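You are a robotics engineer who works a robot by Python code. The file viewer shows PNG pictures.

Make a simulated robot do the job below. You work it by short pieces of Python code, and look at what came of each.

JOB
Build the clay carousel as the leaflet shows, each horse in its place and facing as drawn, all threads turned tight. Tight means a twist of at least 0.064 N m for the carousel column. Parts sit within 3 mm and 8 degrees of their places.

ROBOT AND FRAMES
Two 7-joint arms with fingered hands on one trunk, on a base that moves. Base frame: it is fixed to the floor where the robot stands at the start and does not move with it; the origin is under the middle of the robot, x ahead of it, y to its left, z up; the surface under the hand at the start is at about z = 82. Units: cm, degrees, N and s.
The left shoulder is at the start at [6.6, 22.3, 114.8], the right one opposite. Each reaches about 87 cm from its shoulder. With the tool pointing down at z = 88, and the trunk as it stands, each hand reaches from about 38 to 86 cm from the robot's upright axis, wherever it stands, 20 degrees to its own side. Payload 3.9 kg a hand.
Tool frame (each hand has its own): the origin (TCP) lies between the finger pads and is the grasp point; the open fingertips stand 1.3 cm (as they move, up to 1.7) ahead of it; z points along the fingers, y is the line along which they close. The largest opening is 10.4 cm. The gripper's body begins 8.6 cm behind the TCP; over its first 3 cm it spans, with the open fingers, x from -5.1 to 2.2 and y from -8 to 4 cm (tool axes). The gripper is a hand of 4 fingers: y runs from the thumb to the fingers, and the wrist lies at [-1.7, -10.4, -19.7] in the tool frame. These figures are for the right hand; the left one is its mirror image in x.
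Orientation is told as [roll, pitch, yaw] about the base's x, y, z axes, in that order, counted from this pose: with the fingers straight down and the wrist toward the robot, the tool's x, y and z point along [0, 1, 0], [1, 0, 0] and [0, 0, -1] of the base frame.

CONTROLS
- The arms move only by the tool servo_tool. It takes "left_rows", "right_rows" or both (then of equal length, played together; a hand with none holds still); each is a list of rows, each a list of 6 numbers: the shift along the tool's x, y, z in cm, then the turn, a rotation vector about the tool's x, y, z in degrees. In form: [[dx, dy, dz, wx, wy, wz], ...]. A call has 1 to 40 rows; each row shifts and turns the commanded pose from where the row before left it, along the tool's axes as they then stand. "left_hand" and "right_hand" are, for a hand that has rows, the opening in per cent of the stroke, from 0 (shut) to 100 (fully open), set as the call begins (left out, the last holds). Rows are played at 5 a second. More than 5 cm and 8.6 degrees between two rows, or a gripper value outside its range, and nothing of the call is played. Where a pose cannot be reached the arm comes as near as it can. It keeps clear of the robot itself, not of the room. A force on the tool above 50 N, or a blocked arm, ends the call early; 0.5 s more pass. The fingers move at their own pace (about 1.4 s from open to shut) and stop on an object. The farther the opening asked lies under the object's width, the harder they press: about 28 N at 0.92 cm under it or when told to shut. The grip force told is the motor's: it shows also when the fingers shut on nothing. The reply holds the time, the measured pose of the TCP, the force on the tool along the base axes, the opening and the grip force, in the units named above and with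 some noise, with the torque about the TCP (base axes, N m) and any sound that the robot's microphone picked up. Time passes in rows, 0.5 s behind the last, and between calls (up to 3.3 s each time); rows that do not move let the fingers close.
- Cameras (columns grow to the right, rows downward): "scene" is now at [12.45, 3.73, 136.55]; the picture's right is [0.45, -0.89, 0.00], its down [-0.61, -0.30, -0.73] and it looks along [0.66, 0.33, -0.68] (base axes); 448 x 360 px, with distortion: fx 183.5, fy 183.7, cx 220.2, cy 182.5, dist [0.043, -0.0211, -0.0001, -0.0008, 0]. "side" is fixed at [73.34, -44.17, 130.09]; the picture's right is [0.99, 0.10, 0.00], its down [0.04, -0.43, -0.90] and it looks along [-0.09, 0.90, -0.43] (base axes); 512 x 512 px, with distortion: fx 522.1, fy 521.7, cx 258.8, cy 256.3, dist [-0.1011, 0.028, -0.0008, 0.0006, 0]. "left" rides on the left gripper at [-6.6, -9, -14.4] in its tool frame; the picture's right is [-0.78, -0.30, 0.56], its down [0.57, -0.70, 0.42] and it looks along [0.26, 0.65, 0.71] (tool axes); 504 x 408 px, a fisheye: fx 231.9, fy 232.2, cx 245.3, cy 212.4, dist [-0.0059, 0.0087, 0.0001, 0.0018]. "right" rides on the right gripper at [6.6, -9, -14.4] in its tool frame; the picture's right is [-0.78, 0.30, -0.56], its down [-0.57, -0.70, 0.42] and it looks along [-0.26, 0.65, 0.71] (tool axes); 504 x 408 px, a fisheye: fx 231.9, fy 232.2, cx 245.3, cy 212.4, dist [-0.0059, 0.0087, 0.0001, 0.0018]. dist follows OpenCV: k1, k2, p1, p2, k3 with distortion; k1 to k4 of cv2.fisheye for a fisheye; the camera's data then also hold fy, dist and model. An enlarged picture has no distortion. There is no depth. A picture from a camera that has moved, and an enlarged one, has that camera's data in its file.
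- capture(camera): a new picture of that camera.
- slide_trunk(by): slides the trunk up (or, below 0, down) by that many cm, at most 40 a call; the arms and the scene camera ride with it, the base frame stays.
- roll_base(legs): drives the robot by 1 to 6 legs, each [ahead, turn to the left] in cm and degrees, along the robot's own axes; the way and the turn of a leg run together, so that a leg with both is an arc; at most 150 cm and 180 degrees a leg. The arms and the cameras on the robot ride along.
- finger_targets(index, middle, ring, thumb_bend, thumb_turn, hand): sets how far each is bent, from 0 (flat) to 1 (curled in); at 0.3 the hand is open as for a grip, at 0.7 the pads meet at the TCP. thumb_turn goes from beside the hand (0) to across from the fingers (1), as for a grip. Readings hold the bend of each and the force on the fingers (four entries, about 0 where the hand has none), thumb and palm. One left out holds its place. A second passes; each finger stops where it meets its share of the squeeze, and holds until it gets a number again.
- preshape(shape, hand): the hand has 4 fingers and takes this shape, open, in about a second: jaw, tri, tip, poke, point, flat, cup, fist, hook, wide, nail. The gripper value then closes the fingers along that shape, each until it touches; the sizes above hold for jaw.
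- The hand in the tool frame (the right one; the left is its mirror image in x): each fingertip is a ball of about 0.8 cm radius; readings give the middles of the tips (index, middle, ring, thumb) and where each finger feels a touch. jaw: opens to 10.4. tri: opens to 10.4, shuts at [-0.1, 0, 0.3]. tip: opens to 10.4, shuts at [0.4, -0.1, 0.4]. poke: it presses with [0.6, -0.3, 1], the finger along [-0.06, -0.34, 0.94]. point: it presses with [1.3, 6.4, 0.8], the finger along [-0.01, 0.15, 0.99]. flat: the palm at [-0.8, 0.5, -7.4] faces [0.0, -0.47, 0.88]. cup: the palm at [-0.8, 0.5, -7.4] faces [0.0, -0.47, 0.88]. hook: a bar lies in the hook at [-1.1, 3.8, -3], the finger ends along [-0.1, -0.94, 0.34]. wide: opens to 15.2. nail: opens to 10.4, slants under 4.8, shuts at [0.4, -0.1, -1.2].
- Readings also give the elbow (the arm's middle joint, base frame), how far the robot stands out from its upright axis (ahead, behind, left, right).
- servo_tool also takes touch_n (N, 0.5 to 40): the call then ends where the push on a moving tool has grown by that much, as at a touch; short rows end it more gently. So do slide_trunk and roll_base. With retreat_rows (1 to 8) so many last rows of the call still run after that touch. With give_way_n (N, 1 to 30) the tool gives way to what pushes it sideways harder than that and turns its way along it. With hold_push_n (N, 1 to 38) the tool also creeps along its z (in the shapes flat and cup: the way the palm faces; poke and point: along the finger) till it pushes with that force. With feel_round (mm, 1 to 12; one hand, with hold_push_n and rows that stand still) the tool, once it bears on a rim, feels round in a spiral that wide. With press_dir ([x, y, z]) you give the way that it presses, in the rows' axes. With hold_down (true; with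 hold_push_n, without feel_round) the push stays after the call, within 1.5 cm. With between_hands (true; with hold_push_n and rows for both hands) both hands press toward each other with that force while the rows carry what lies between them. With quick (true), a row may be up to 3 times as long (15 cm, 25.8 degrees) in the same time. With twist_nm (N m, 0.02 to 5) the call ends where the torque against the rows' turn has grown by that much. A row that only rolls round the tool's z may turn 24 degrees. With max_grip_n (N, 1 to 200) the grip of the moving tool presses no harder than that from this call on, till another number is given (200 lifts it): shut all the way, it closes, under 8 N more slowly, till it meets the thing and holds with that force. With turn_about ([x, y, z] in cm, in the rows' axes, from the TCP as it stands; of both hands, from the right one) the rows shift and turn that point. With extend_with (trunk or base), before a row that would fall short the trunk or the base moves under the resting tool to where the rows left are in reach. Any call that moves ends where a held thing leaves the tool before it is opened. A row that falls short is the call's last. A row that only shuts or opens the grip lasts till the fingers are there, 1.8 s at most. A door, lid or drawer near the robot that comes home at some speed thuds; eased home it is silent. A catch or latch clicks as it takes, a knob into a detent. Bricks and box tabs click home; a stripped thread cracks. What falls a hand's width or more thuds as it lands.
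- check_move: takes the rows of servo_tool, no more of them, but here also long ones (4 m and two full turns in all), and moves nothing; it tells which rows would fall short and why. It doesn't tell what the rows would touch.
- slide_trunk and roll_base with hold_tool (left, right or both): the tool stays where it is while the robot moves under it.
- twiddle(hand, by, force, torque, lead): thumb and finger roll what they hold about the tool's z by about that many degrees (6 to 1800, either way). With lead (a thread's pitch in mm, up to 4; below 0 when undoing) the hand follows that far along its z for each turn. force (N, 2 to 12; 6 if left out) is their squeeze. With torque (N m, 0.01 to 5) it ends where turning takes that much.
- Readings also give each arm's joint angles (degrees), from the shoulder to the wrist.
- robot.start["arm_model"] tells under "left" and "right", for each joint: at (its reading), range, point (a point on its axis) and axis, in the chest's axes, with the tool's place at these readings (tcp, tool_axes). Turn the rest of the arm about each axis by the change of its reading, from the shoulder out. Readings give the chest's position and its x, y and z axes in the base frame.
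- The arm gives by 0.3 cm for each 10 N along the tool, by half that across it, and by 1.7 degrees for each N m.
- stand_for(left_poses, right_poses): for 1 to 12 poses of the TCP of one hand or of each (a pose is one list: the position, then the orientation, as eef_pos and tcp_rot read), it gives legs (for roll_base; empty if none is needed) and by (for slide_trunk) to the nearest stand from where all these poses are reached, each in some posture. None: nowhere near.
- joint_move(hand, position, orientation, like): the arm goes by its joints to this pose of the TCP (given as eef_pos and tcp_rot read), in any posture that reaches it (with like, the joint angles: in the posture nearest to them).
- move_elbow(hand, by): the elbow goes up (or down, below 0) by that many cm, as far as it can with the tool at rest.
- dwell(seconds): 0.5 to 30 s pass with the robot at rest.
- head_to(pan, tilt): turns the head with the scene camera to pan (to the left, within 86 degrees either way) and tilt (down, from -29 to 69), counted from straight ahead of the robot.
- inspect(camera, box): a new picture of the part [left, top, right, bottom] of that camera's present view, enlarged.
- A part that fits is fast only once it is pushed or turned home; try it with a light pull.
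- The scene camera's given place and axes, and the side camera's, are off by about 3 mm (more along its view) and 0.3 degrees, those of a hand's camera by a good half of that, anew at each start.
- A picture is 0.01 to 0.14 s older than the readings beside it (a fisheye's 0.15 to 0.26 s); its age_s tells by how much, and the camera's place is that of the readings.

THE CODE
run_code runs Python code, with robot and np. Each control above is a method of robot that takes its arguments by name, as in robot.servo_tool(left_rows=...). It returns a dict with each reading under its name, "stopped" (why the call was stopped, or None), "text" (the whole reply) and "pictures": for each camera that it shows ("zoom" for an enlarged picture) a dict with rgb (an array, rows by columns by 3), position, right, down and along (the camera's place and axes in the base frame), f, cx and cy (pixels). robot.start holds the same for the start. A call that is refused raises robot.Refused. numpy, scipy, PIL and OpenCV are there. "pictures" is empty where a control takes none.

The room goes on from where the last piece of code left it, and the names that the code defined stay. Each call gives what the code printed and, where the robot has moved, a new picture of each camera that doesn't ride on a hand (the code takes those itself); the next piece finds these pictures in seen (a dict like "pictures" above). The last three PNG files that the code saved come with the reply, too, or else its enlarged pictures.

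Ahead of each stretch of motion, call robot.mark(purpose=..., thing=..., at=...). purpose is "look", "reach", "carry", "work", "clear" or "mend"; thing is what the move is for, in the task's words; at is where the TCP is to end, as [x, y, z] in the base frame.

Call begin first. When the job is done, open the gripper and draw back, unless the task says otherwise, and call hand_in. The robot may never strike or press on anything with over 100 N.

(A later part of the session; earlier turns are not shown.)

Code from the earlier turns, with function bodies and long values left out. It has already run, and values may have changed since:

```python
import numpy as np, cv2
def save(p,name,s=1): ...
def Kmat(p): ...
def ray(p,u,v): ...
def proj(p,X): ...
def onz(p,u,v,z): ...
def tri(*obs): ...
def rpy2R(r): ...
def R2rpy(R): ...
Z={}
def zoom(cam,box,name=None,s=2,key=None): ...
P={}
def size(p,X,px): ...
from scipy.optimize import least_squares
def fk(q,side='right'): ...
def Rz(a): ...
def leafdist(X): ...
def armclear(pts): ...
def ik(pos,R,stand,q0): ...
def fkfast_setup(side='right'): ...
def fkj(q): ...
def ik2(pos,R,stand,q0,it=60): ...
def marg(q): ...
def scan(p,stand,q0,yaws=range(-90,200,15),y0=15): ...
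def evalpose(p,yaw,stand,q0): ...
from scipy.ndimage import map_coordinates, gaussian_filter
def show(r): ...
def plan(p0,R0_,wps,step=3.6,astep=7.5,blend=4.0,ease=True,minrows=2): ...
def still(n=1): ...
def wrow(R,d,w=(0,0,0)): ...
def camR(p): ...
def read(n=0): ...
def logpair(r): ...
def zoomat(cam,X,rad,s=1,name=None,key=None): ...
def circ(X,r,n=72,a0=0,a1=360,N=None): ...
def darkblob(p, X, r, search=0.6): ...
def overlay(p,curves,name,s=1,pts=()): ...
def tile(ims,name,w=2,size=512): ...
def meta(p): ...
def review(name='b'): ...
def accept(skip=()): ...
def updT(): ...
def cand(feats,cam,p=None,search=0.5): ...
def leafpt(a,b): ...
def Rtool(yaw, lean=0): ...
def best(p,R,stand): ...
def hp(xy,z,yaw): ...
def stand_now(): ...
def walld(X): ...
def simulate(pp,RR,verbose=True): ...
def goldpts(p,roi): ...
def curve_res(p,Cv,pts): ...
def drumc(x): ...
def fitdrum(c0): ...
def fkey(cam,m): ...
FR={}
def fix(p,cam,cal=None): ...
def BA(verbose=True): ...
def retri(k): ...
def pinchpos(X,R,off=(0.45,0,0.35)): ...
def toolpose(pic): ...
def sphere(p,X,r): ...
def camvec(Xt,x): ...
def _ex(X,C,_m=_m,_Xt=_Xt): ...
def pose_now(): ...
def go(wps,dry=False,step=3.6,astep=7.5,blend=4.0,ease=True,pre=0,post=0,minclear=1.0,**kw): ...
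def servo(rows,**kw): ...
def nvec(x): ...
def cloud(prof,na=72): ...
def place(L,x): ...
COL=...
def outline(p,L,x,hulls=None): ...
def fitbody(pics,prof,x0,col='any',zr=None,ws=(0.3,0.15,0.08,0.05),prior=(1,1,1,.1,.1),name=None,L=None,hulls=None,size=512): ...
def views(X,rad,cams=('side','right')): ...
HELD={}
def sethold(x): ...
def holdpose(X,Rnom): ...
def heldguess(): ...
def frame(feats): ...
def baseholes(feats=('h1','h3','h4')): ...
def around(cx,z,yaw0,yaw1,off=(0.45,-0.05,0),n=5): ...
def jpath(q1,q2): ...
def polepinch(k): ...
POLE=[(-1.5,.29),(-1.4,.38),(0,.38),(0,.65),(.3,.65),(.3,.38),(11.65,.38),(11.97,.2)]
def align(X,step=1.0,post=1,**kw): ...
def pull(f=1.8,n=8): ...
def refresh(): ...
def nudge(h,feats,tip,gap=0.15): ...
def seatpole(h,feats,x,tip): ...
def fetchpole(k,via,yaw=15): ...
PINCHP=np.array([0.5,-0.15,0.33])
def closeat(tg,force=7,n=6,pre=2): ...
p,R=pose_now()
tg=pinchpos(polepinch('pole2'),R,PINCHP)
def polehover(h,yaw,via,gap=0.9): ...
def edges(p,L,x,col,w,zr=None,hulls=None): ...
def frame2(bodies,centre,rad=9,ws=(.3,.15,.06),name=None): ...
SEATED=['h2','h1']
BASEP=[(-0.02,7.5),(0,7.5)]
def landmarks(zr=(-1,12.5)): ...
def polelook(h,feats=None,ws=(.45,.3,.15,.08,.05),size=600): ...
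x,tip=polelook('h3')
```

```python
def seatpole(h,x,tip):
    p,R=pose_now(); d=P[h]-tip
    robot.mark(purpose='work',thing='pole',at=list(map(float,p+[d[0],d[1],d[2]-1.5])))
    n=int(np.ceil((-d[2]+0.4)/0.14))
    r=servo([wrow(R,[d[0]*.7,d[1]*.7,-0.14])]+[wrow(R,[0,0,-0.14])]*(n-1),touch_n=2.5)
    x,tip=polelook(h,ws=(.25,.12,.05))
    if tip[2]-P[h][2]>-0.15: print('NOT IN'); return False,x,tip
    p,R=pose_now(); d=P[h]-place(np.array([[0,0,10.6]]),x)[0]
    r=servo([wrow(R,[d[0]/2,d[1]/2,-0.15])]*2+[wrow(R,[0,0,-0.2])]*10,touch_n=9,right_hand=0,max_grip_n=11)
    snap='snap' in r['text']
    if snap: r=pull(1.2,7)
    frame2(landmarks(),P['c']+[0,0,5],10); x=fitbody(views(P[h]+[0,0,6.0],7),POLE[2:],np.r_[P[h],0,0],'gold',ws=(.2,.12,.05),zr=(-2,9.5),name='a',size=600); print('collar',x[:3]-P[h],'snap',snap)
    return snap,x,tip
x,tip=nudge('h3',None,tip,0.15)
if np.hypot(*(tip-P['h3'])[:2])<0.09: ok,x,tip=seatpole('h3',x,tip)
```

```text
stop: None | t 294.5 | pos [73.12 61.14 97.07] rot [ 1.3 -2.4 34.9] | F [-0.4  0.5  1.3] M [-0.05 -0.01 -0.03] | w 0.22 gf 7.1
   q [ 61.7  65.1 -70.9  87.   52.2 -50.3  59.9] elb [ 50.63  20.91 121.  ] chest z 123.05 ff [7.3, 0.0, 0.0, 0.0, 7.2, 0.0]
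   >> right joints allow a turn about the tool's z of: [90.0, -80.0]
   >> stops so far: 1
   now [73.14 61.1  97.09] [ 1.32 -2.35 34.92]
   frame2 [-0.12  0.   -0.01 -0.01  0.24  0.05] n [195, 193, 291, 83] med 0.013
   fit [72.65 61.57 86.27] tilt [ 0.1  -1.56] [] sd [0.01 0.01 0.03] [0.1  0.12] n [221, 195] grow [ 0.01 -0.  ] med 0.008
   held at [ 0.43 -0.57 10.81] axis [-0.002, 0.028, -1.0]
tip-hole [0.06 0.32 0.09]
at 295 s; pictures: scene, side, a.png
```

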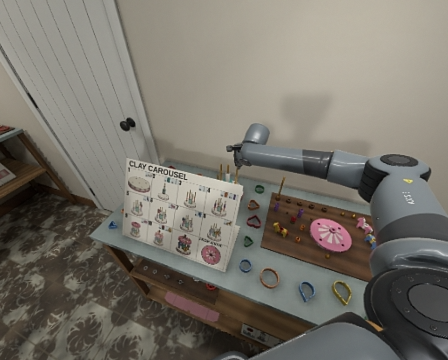

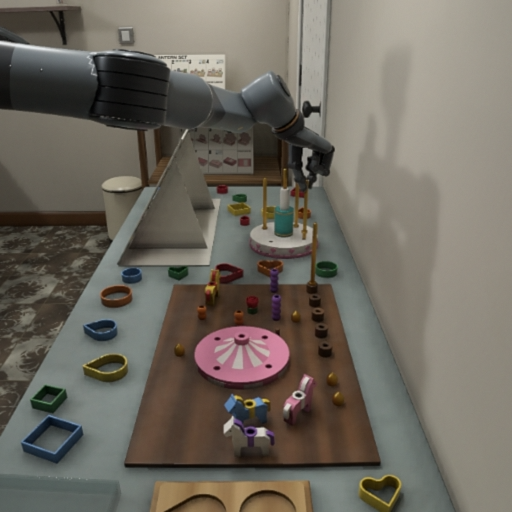

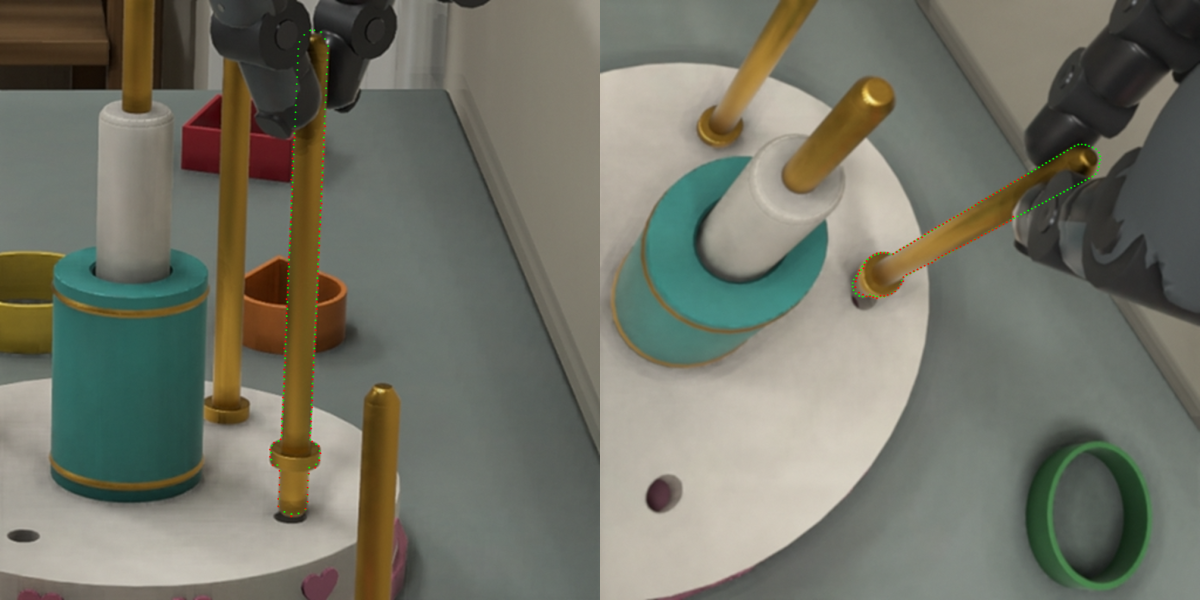

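```python
p,R=pose_now(); d=P['h3']-tip
r=servo([wrow(R,[d[0]/2,d[1]/2*.9,0.04])]*2+still(3)); print(r['right_fingertips'],r['right_touch'])
x,tip=polelook('h3',ws=(.3,.15,.08,.05))
```

```text
stop: None | t 295.6 | pos [73.05 60.85 97.15] rot [ 1.3 -2.3 34.9] | F [-0.3 -0.1  0. ] M [ 0.   -0.02  0.01] | w 0.22 gf 6.6
   q [ 61.5  65.7 -70.8  87.7  52.3 -50.3  60. ] elb [ 50.65  20.92 121.2 ] chest z 123.05 ff [7.0, 0.1, 0.0, 0.0, 7.1, 0.0]
   >> right joints allow a turn about the tool's z of: [90.0, -80.0]
   >> stops so far: 1
   now [73.17 60.85 97.14] [ 1.3  -2.38 34.91]
[[0.77, 0.62, 0.4], [-1.06, -0.14, -5.68], [-3.07, -0.46, -6.44], [-0.06, -1.22, 0.27]] [[0.61, 0.09, 0.39], None, None, [0.23, -0.66, 0.32]]
   frame2 [-0.1   0.06 -0.21 -0.11  0.08  0.01] n [194, 196, 286, 85] med 0.014
   fit [72.68 61.22 86.38] tilt [-0.12 -1.43] [] sd [0.01 0.01 0.03] [0.1  0.13] n [218, 191] grow [0.01 0.  ] med 0.008
   held at [ 0.35 -0.52 10.81] axis [0.002, 0.026, -1.0]
tip-hole [ 0.09 -0.02  0.2 ]
at 296 s; pictures: scene, side, a.png
```

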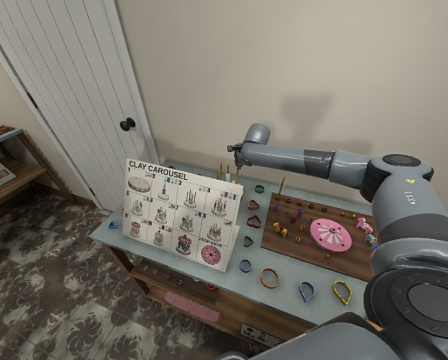

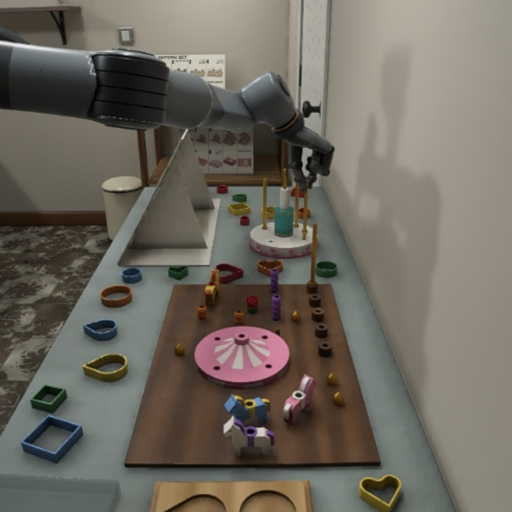

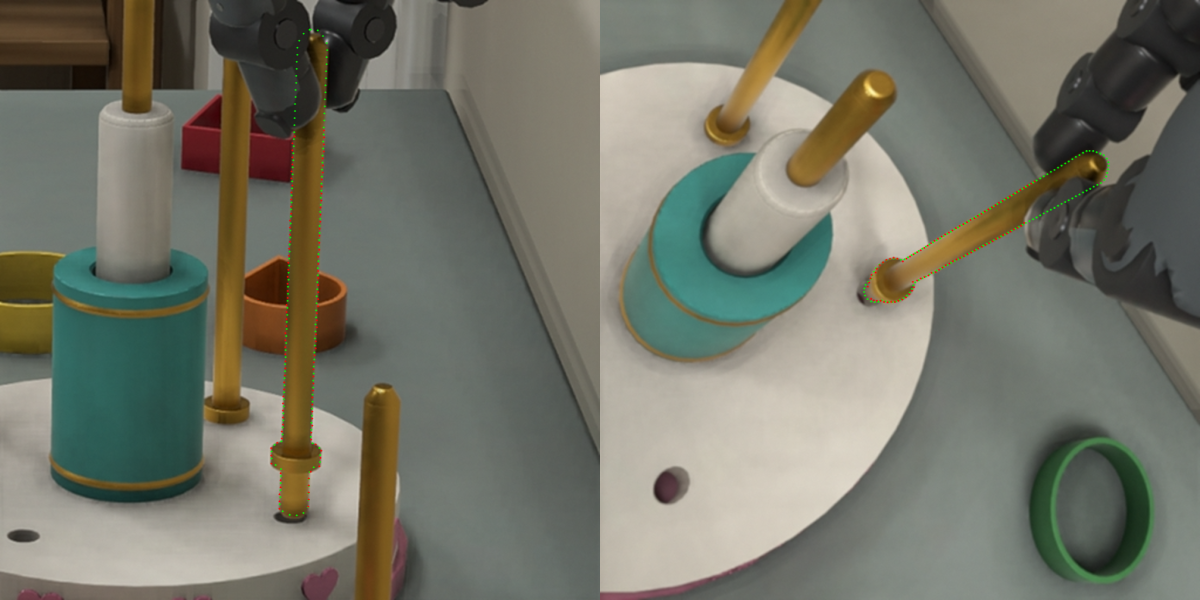

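```python
tip2=tip+[0.04,0,0]
ok,x,tip=seatpole('h3',x,tip2)
```

```text
stop: None | t 296.9 | pos [72.95 60.71 96.56] rot [ 1.3 -2.3 34.9] | F [-0.5  0.  -0.5] M [0.01 0.   0.01] | w 0.22 gf 7.1
   q [ 60.8  65.5 -70.9  87.7  51.4 -49.9  60.7] elb [ 50.56  20.74 121.03] chest z 123.05 ff [7.1, 0.0, 0.1, 0.1, 7.0, 0.0]
   >> right joints allow a turn about the tool's z of: [90.0, -80.0]
   >> stops so far: 1
   now [72.93 60.76 96.47] [ 1.33 -2.33 34.86]
   frame2 [ 0.18 -0.1  -0.2  -0.03  0.18 -0.02] n [198, 200, 289, 86] med 0.012
   fit [72.55 61.22 86.04] tilt [-0.53 -1.53] [] sd [0.01 0.01 0.05] [0.11 0.12] n [208, 193] grow [ 0.01 -0.  ] med 0.009
   held at [ 0.39 -0.49 10.61] axis [0.005, 0.019, -1.0]
tip-hole [-0.02 -0.03 -0.13]
NOT IN
at 297 s; pictures: scene, side, a.png
```

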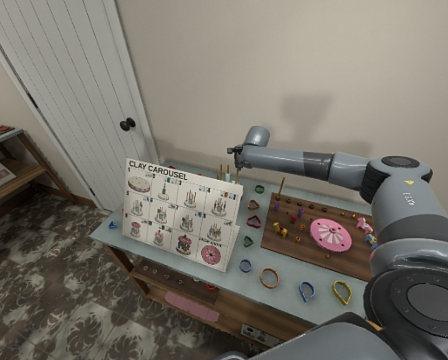

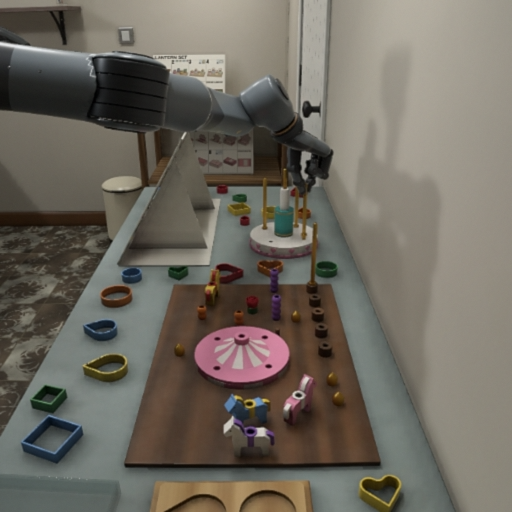

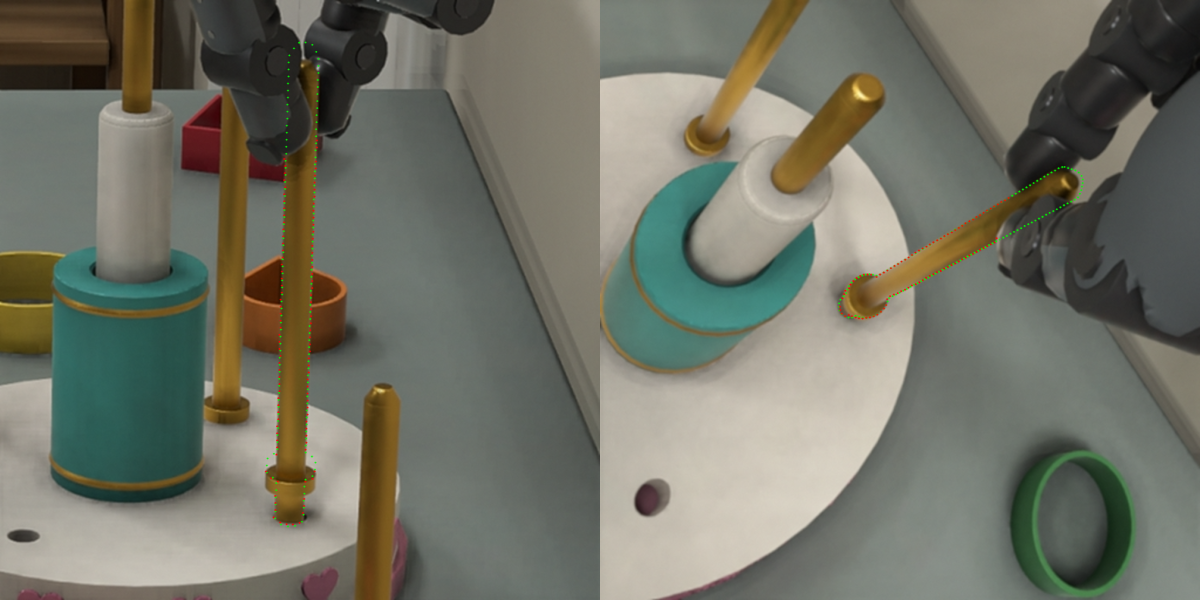

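```python
def presspole(h,x):
    p,R=pose_now(); d=P[h]-place(np.array([[0,0,10.6]]),x)[0]
    r=servo([wrow(R,[d[0]/2,d[1]/2,-0.15])]*2+[wrow(R,[0,0,-0.2])]*10,touch_n=9,right_hand=0,max_grip_n=11)
    snap='snap' in r['text']
    if snap: r=pull(1.2,7)
    frame2(landmarks(),P['c']+[0,0,5],10); x=fitbody(views(P[h]+[0,0,6.0],7),POLE[2:],np.r_[P[h],0,0],'gold',ws=(.2,.12,.05),zr=(-2,9.5),name='a',size=600); print('collar',x[:3]-P[h],'snap',snap)
    return snap
ok=presspole('h3',x)
```

```text
stop: stopped in row 10 (right hand): the force on the tool changed by as much as was asked; the commanded pose now lies on the row's line, as far along as the tool got | t 299.5 | pos [73.02 61.19 95.58] rot [ 1.5 -2.8 34.8] | F [ 0.  -0.4  3.4] M [0.04 0.   0.  ] | w 0.14 gf 11.3
   q [ 60.   64.  -70.8  86.   49.9 -48.8  61. ] elb [ 50.32  21.3  120.16] chest z 123.23 ff [12.0, 0.0, 0.1, 0.1, 12.3, 0.0]
   >> right joints allow a turn about the tool's z of: [90.0, -80.0]
   >> heard: snap
   >> stops so far: 1
   >> stopped in row 10 (right hand): the force on the tool changed by as much as was asked; the commanded pose now lies on the row's line, as far along as the tool got
   now [72.99 61.23 95.55] [ 1.48 -2.81 34.84]
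stop: None | t 301.0 | pos [72.95 61.1  95.68] rot [ 1.3 -2.6 34.9] | F [-0.5  0.5 -3.1] M [-0.01 -0.01  0.02] | w 0.14 gf 10.9
   q [ 60.   64.2 -70.7  86.4  50.1 -49.2  61. ] elb [ 50.47  21.17 120.26] chest z 123.2 ff [11.4, 0.0, 0.0, 0.0, 11.3, 0.1]
   >> right joints allow a turn about the tool's z of: [90.0, -80.0]
   >> stops so far: 1
   now [73.01 61.14 95.69] [ 1.32 -2.68 34.91]
   frame2 [-0.08  0.1   0.03 -0.06  0.05  0.04] n [198, 203, 283, 85] med 0.014
   fit [72.59 61.28 84.71] tilt [0.06 0.01] [] sd [0.01 0.02 0.02] [0.11 0.15] n [204, 183] grow [0.01 0.  ] med 0.008
collar [ 0.   -0.    0.03] snap True
at 301 s; pictures: scene, side, a.png
```

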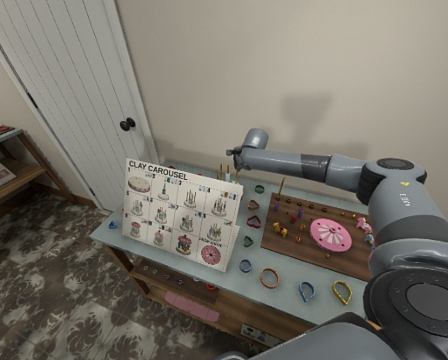

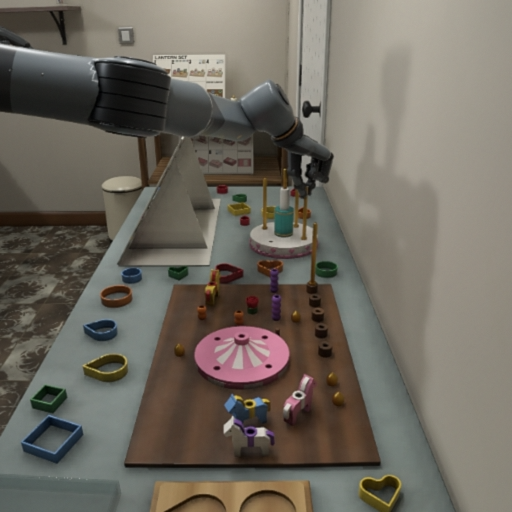

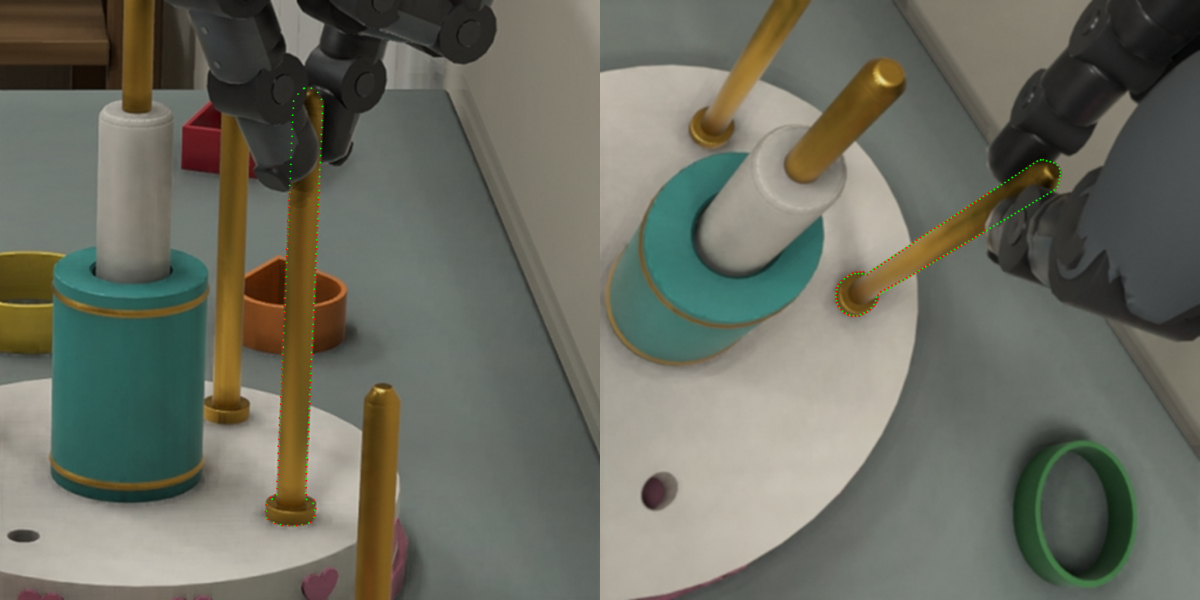

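```python
SEATED.append('h3')
def fetchpole(k,via,yaw=15):
    p,R=pose_now(); Rg=Rtool(yaw); tg=pinchpos(polepinch(k),Rg,PINCHP)
    robot.mark(purpose='reach',thing='pole',at=list(map(float,tg)))
    r=go([(p+[0,0,6],R)]+via+[(tg+[0,0,5],Rg),(tg+[-0.1,0,-0.1],Rg)],pre=2,step=3.4,blend=2.0,post=1,right_hand=25)
    frame(['purpleB','purpleA','roof_h2']); p,R=pose_now(); print('left',tg-p)
    tips=[p+R@np.array(t) for t in r['right_fingertips']]
    ims=[overlay(v,[circ(polepinch(k)+[0,0,1.1],.38,16),sphere(v,tips[0],.75),sphere(v,tips[3],.88)],None) for v in views(tg,3,('side','right'))]; tile(ims,'a',size=500)
    return tg
tg=fetchpole('pole1',[])
r=closeat(tg)
```

```text
sim: leaflet arm 10.4 cam 10.9 wall 5.7 margin 35 [ 47.  93. -70. 107.  49. -49.  78.] elb [ 47.   9. 126.]
stop: None | t 305.2 | pos [74.68 41.02 95.18] rot [ 0.3  0.2 15. ] | F [-0.3  0.9 -1.3] M [0.05 0.01 0.  ] | w 2.59 gf 0.1
   q [ 45.8  91.6 -67.6 105.9  49.4 -49.5  77.5] elb [ 46.53   8.37 125.48] chest z 123.29 ff [0.0, 0.1, 0.0, 0.0, 0.0, 0.0]
   >> right joints allow a turn about the tool's z of: [130.0, -30.0]
   >> stops so far: 1
   now [74.76 41.06 95.24] [ 0.26  0.25 14.98]
   frame ['purpleB', 'purpleA', 'roof_h2'] [ 0.12 -0.01 -0.28 -0.08  0.09 -0.23] res 0.7
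left [ 0.11 -0.28 -0.08]
stop: None | t 305.9 | pos [74.76 40.61 95.29] rot [ 0.2  0.2 15. ] | F [-0.7 -0.5  0.1] M [-0.03 -0.04  0.  ] | w 2.59 gf 0.2
   q [ 45.5  92.1 -67.6 106.   49.4 -49.1  77.4] elb [ 46.72   8.61 125.78] chest z 123.29 ff [0.1, 0.0, 0.0, 0.0, 0.0, 0.1]
   >> right joints allow a turn about the tool's z of: [140.0, -30.0]
   >> stops so far: 1
   now [74.84 40.6  95.32] [ 0.16  0.2  15.02]
stop: None | t 308.4 | pos [74.8  40.65 95.26] rot [ 0.2  0.2 15.1] | F [-0.1  0.3 -0.4] M [-0.01  0.    0.  ] | w 0.17 gf 6.4
   q [ 45.5  92.  -67.6 105.9  49.4 -49.   77.4] elb [ 46.72   8.61 125.78] chest z 123.29 ff [6.9, 0.0, 0.0, 0.0, 6.2, 0.1]
   >> right joints allow a turn about the tool's z of: [140.0, -30.0]
   >> stops so far: 1
   now [74.88 40.63 95.29] [ 0.16  0.19 15.08]
   tips [[0.75, 0.57, 0.34], [-1.05, -0.25, -5.74], [-2.96, -0.47, -6.36], [-0.04, -1.11, 0.23]] [[0.61, 0.11, 0.39], None, None, [0.34, -0.6, 0.21]]
at 308 s; pictures: scene, side, a.png
```

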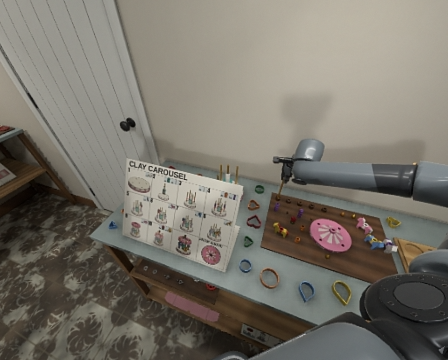

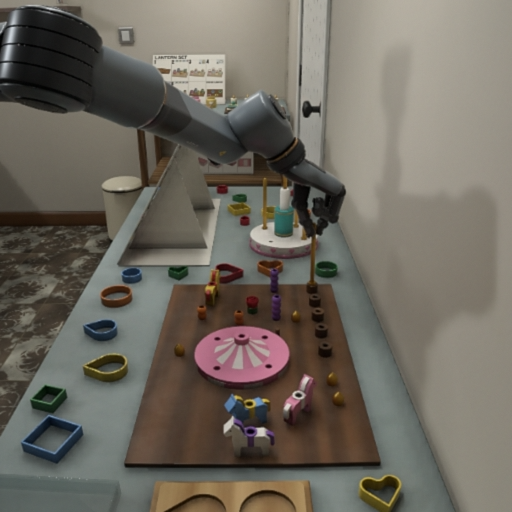

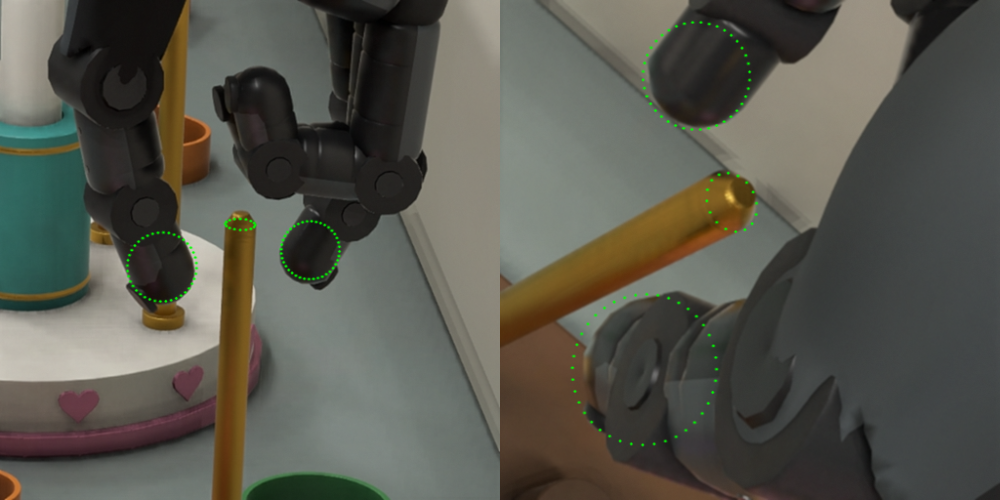

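```python
def polehover(h,yaw,via,gap=0.9):
    p,R=pose_now(); HELD['t']=np.array([0.45,-0.3,10.7]); HELD['n']=np.array([0,0.01,-1.])
    robot.mark(purpose='carry',thing='pole',at=list(map(float,holdpose(P[h],Rtool(yaw))[0])))
    tp,Rt=holdpose(P[h]+[0,0,1.5+gap],Rtool(yaw))
    p0=p+[0,0,2.2]
    rows1,_,_=plan(p,R,[(p0,R)],step=0.9,ease=False)
    rows2,pp,RR=plan(p0,R,[(p+[0,0,5],R)]+via+[(tp+[0,0,3],Rt),(tp,Rt)],step=2.8,blend=2.0)
    rows=rows1+rows2+still(3); t=robot.check_move(right_rows=rows)['text']; assert 'every row is in reach' in t,t
    assert simulate(pp,RR)>1
    r=servo(rows,right_hand=0,max_grip_n=11); print('   tips',r['right_fingertips'],r.get('right_touch'))
polehover('h4',25,[([68,50,101],22)])
x,tip=polelook('h4')
r=align(P['h4']+[0,0,1.5+0.2],post=3)
x,tip=polelook('h4',ws=(.3,.15,.08,.05))
```

```text
sim: leaflet arm 6.6 cam 5.1 wall 6.2 margin 30 [ 58.  69. -68. 105.  44. -66.  79.] elb [ 50.  19. 121.]
stop: None | t 312.1 | pos [65.92 58.97 97.6 ] rot [ 0.  -0.3 25.1] | F [-0.6  0.5  0.4] M [ 0.   -0.01 -0.03] | w 0.02 gf 11.2
   q [ 58.3  69.5 -68.8 104.6  44.6 -65.8  78.9] elb [ 50.35  18.67 121.52] chest z 123.35 ff [10.5, 0.0, 0.0, 0.0, 10.1, 0.0]
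   >> right joints allow a turn about the tool's z of: [120.0, -130.0]
   >> stops so far: 1
   now [65.94 58.94 97.63] [-0.04 -0.38 25.08]
   tips [[0.75, 0.57, 0.34], [-1.05, -0.25, -5.74], [-2.96, -0.47, -6.36], [-0.05, -1.13, 0.32]] [[0.56, 0.05, 0.39], None, None, [0.41, -0.61, 0.3]]
   frame2 [-0.08  0.   -0.09 -0.03  0.1   0.05] n [296, 292, 173, 273, 126] med 0.01
   fit [65.31 59.06 86.97] tilt [0.19 1.64] [] sd [0.01 0.01 0.03] [0.1 0.1] n [225, 195] grow [0.01 0.01] med 0.003
   held at [ 0.36 -0.55 10.68] axis [0.023, 0.023, -0.999]
tip-hole [-0.21 -0.3   0.81]
stop: None | t 313.4 | pos [66.12 58.88 97.19] rot [ 1.3 -1.1 25.2] | F [0.  0.5 0.2] M [ 0.   -0.03 -0.02] | w 0.02 gf 11.6
   q [ 57.   70.1 -68.6 104.8  43.2 -63.7  80. ] elb [ 50.19  18.3  121.36] chest z 123.35 ff [10.4, 0.0, 0.1, 0.1, 10.2, 0.0]
   >> right joints allow a turn about the tool's z of: [120.0, -130.0]
   >> stops so far: 1
   now [66.14 58.83 97.18] [ 1.28 -1.1  25.15]
   frame2 [-0.06 -0.05 -0.06  0.03  0.24  0.15] n [301, 305, 172, 265, 125] med 0.01
   fit [65.6  59.23 86.54] tilt [0.06 0.17] [] sd [0.01 0.01 0.04] [0.1  0.11] n [220, 190] grow [0.01 0.  ] med 0.005
   held at [ 0.36 -0.56 10.68] axis [0.024, 0.024, -0.999]
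tip-hole [ 0.07 -0.09  0.37]
at 313 s; pictures: scene, side, a.png
```

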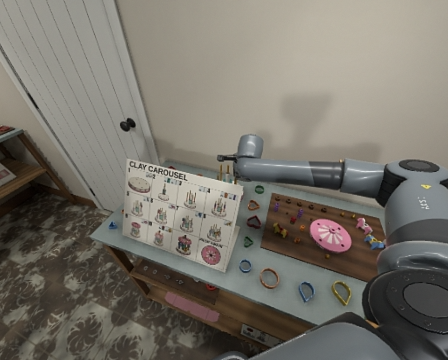

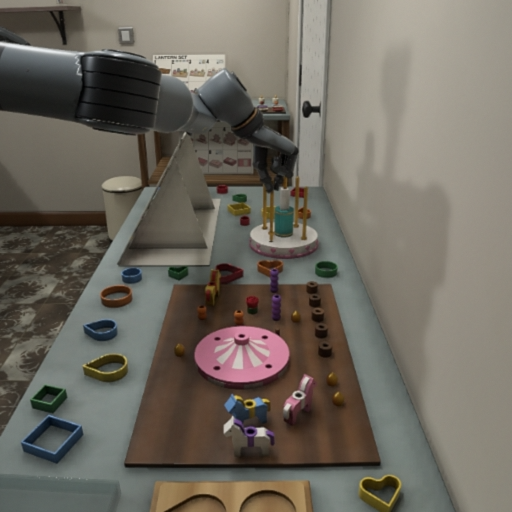

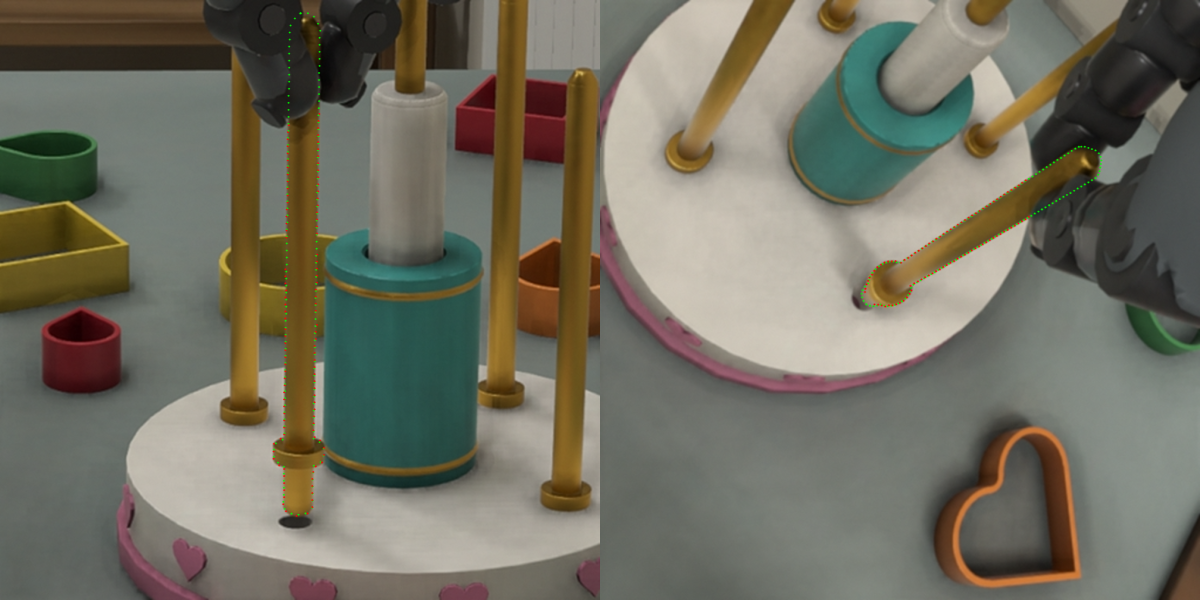

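```python
x,tip=nudge('h4',None,tip,0.15)
d=P['h4']-tip
if np.hypot(*d[:2])<0.11:
    p,R=pose_now(); robot.mark(purpose='work',thing='pole',at=list(map(float,p+[d[0],d[1],d[2]-1.5])))
    n=int(np.ceil((-d[2]+0.45)/0.14))
    r=servo([wrow(R,[d[0],d[1],-0.14])]+[wrow(R,[0,0,-0.14])]*(n-1),touch_n=2.5)
    if r['stopped'] is None:
        x,tip=polelook('h4',ws=(.2,.1,.05)); ok=presspole('h4',x)
    else: x,tip=polelook('h4',ws=(.3,.15,.08,.05))
```

```text
stop: None | t 314.1 | pos [65.94 58.93 96.98] rot [ 1.3 -1.1 25.2] | F [ 0.3  0.5 -0.4] M [-0.07 -0.03 -0.01] | w 0.02 gf 11.3
   q [ 56.8  69.8 -68.7 104.8  42.8 -63.7  80.3] elb [ 49.81  18.09 121.2 ] chest z 123.35 ff [10.6, 0.0, 0.0, 0.0, 10.3, 0.1]
   >> right joints allow a turn about the tool's z of: [120.0, -130.0]
   >> stops so far: 1
   now [66.   58.94 96.98] [ 1.32 -1.12 25.2 ]
   frame2 [-0.06  0.02 -0.07 -0.08  0.29  0.14] n [303, 305, 163, 260, 129] med 0.01
   fit [65.46 59.3  86.35] tilt [0.06 0.2 ] [] sd [0.01 0.01 0.03] [0.09 0.11] n [215, 198] grow [0.01 0.  ] med 0.004
   held at [ 0.35 -0.54 10.66] axis [0.024, 0.024, -0.999]
tip-hole [-0.07 -0.02  0.18]
stop: None | t 315.5 | pos [66.03 58.91 96.16] rot [ 1.3 -1.2 25.2] | F [-0.3 -0.2 -0.3] M [ 0.   -0.01  0.01] | w 0.02 gf 11.3
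   q [ 56.   69.4 -69.  104.3  41.8 -63.1  80.7] elb [ 49.75  18.49 120.53] chest z 123.35 ff [10.5, 0.0, 0.1, 0.1, 10.1, 0.1]
   >> right joints allow a turn about the tool's z of: [120.0, -130.0]
   >> stops so far: 1
   now [66.02 58.88 96.15] [ 1.3  -1.18 25.12]
   frame2 [-0.02 -0.14 -0.09  0.02  0.15  0.03] n [306, 310, 145, 238, 134] med 0.008
   fit [65.5  59.34 85.53] tilt [-0.3   0.33] [] sd [0.01 0.01 0.04] [0.1  0.13] n [193, 185] grow [0.01 0.  ] med 0.005
   held at [ 0.35 -0.55 10.74] axis [0.029, 0.019, -0.999]
tip-hole [-0.02  0.01 -0.64]
stop: stopped in row 10 (right hand): the force on the tool changed by as much as was asked; the commanded pose now lies on the row's line, as far along as the tool got | t 318.0 | pos [66.24 58.94 95.27] rot [ 1.5 -1.6 25. ] | F [-0.7 -0.9  3.4] M [ 0.    0.01 -0.01] | w 0.04 gf 11.0
   q [ 57.1  69.6 -71.1 103.8  41.3 -61.6  81.9] elb [ 49.96  18.41 120.47] chest z 122.85 ff [10.7, 0.0, 0.0, 0.1, 11.7, 0.0]
   >> right joints allow a turn about the tool's z of: [120.0, -130.0]
   >> heard: snap
   >> stops so far: 1
   >> stopped in row 10 (right hand): the force on the tool changed by as much as was asked; the commanded pose now lies on the row's line, as far along as the tool got
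   now [66.13 58.94 95.3 ] [ 1.47 -1.69 25.07]
stop: None | t 319.7 | pos [66.32 58.94 95.42] rot [ 1.5 -1.6 25. ] | F [-0.2 -0.4 -3.3] M [-0.02 -0.02  0.03] | w 0.06 gf 10.8
   q [ 57.1  69.9 -70.9 104.2  41.5 -61.9  81.8] elb [ 50.09  18.1  120.62] chest z 122.91 ff [9.2, 0.0, 0.0, 0.1, 9.7, 0.0]
   >> right joints allow a turn about the tool's z of: [120.0, -130.0]
   >> stops so far: 1
   now [66.26 58.94 95.47] [ 1.44 -1.67 25.06]
   frame2 [0.03 0.14 0.05 0.05 0.02 0.15] n [313, 323, 137, 230, 137] med 0.01
   fit [65.5  59.32 84.76] tilt [0.2  0.07] [] sd [0.01 0.02 0.02] [0.12 0.15] n [188, 183] grow [0.01 0.01] med 0.006
collar [-0.03 -0.    0.09] snap True
at 320 s; pictures: scene, side, a.png
```

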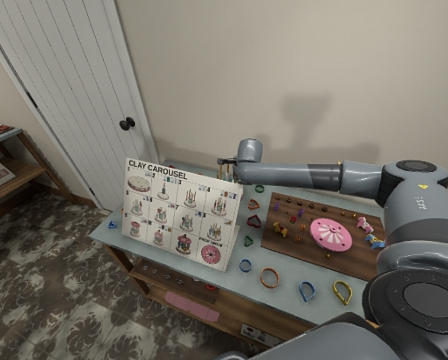

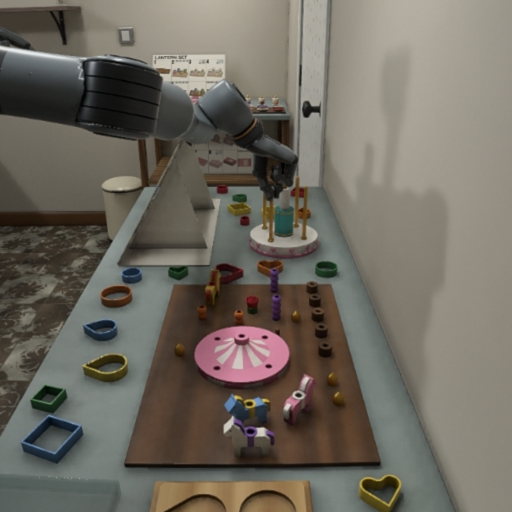

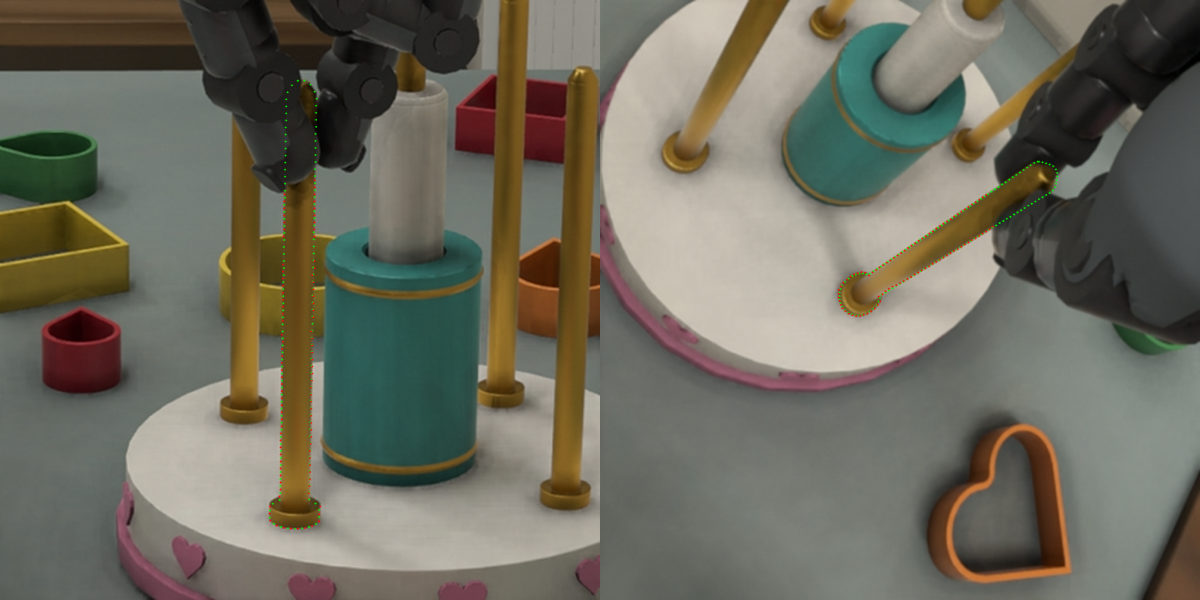

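```python
SEATED.append('h4')
p,R=pose_now()
zoomat('side',p+R@np.array([0,-1,-5]),8,s=2,name='a',key='hand_side'); zoom('right',[200,110,420,330],'b',key='hand_right')
HP={'hand_side':(p.copy(),R.copy())}
def onplane(pic,cam,u,v,xt,pose):
    o,d=ray(fix(pic,cam),u,v); p,R=pose; o=R.T@(o-p); d=R.T@d; return (o+d*(xt-o[0])/d[0]).round(2)
pose2=(np.array([76.9,21.38,99.05]),rpy2R([0.37,0.32,2.94]))
for n,u,v,xt in [('thMCP',350,63,-1.15),('thIP',400,243,-1.0),('ringDIP',508,152,-3.9),('ringPIP',657,230,-4.0)]: print(n,onplane(Z['c_side2'],'side',u,v,xt,pose2))
pose1=(np.array([76.6,21.75,101.43]),rpy2R([-0.24,-0.12,19.82]))
for n,u,v,xt in [('thMCP',311,245,-1.15),('thIP',318,432,-1.0),('ringDIP',574,367,-3.9),('ringPIP',731,378,-4.0),('ringMCP',768,95,-3.3),('idxDIP',680,412,0)]: print(n,onplane(Z['c_side1'],'side',u,v,xt,pose1))
pose0=(np.array([58.06,3.28,93.06]),rpy2R([-0.2,-0.1,20.2]))
for n,u,v,xt in [('thMCP',230,358,-1.15),('thIP',237,495,-1.0),('midDIP',711,494,-1.95),('midPIP',735,378,-1.95),('midMCP',610,195,-1.1),('ringMCP',592,258,-3.3)]: print(n,onplane(Z['d_side1'],'side',u,v,xt,pose0))
```

```text
thMCP [-1.15 -3.26 -5.2 ]
thIP [-1.   -2.23 -1.85]
ringDIP [-3.9  -0.83 -4.85]
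ringPIP [-4.    1.65 -3.59]
thMCP [-1.15 -4.07 -5.34]
thIP [-1.   -3.75 -1.86]
ringDIP [-3.9  -0.38 -3.85]
ringPIP [-4.    2.41 -3.42]
ringMCP [-3.3   2.96 -8.07]
idxDIP [ 0.    3.45 -1.1 ]
thMCP [-1.15 -4.3  -5.44]
thIP [-1.   -4.52 -1.99]
midDIP [-1.95  5.24 -0.87]
midPIP [-1.95  5.86 -3.74]
midMCP [-1.1   3.56 -8.05]
ringMCP [-3.3   2.88 -7.98]
at 320 s; pictures: a.png, b.png
```

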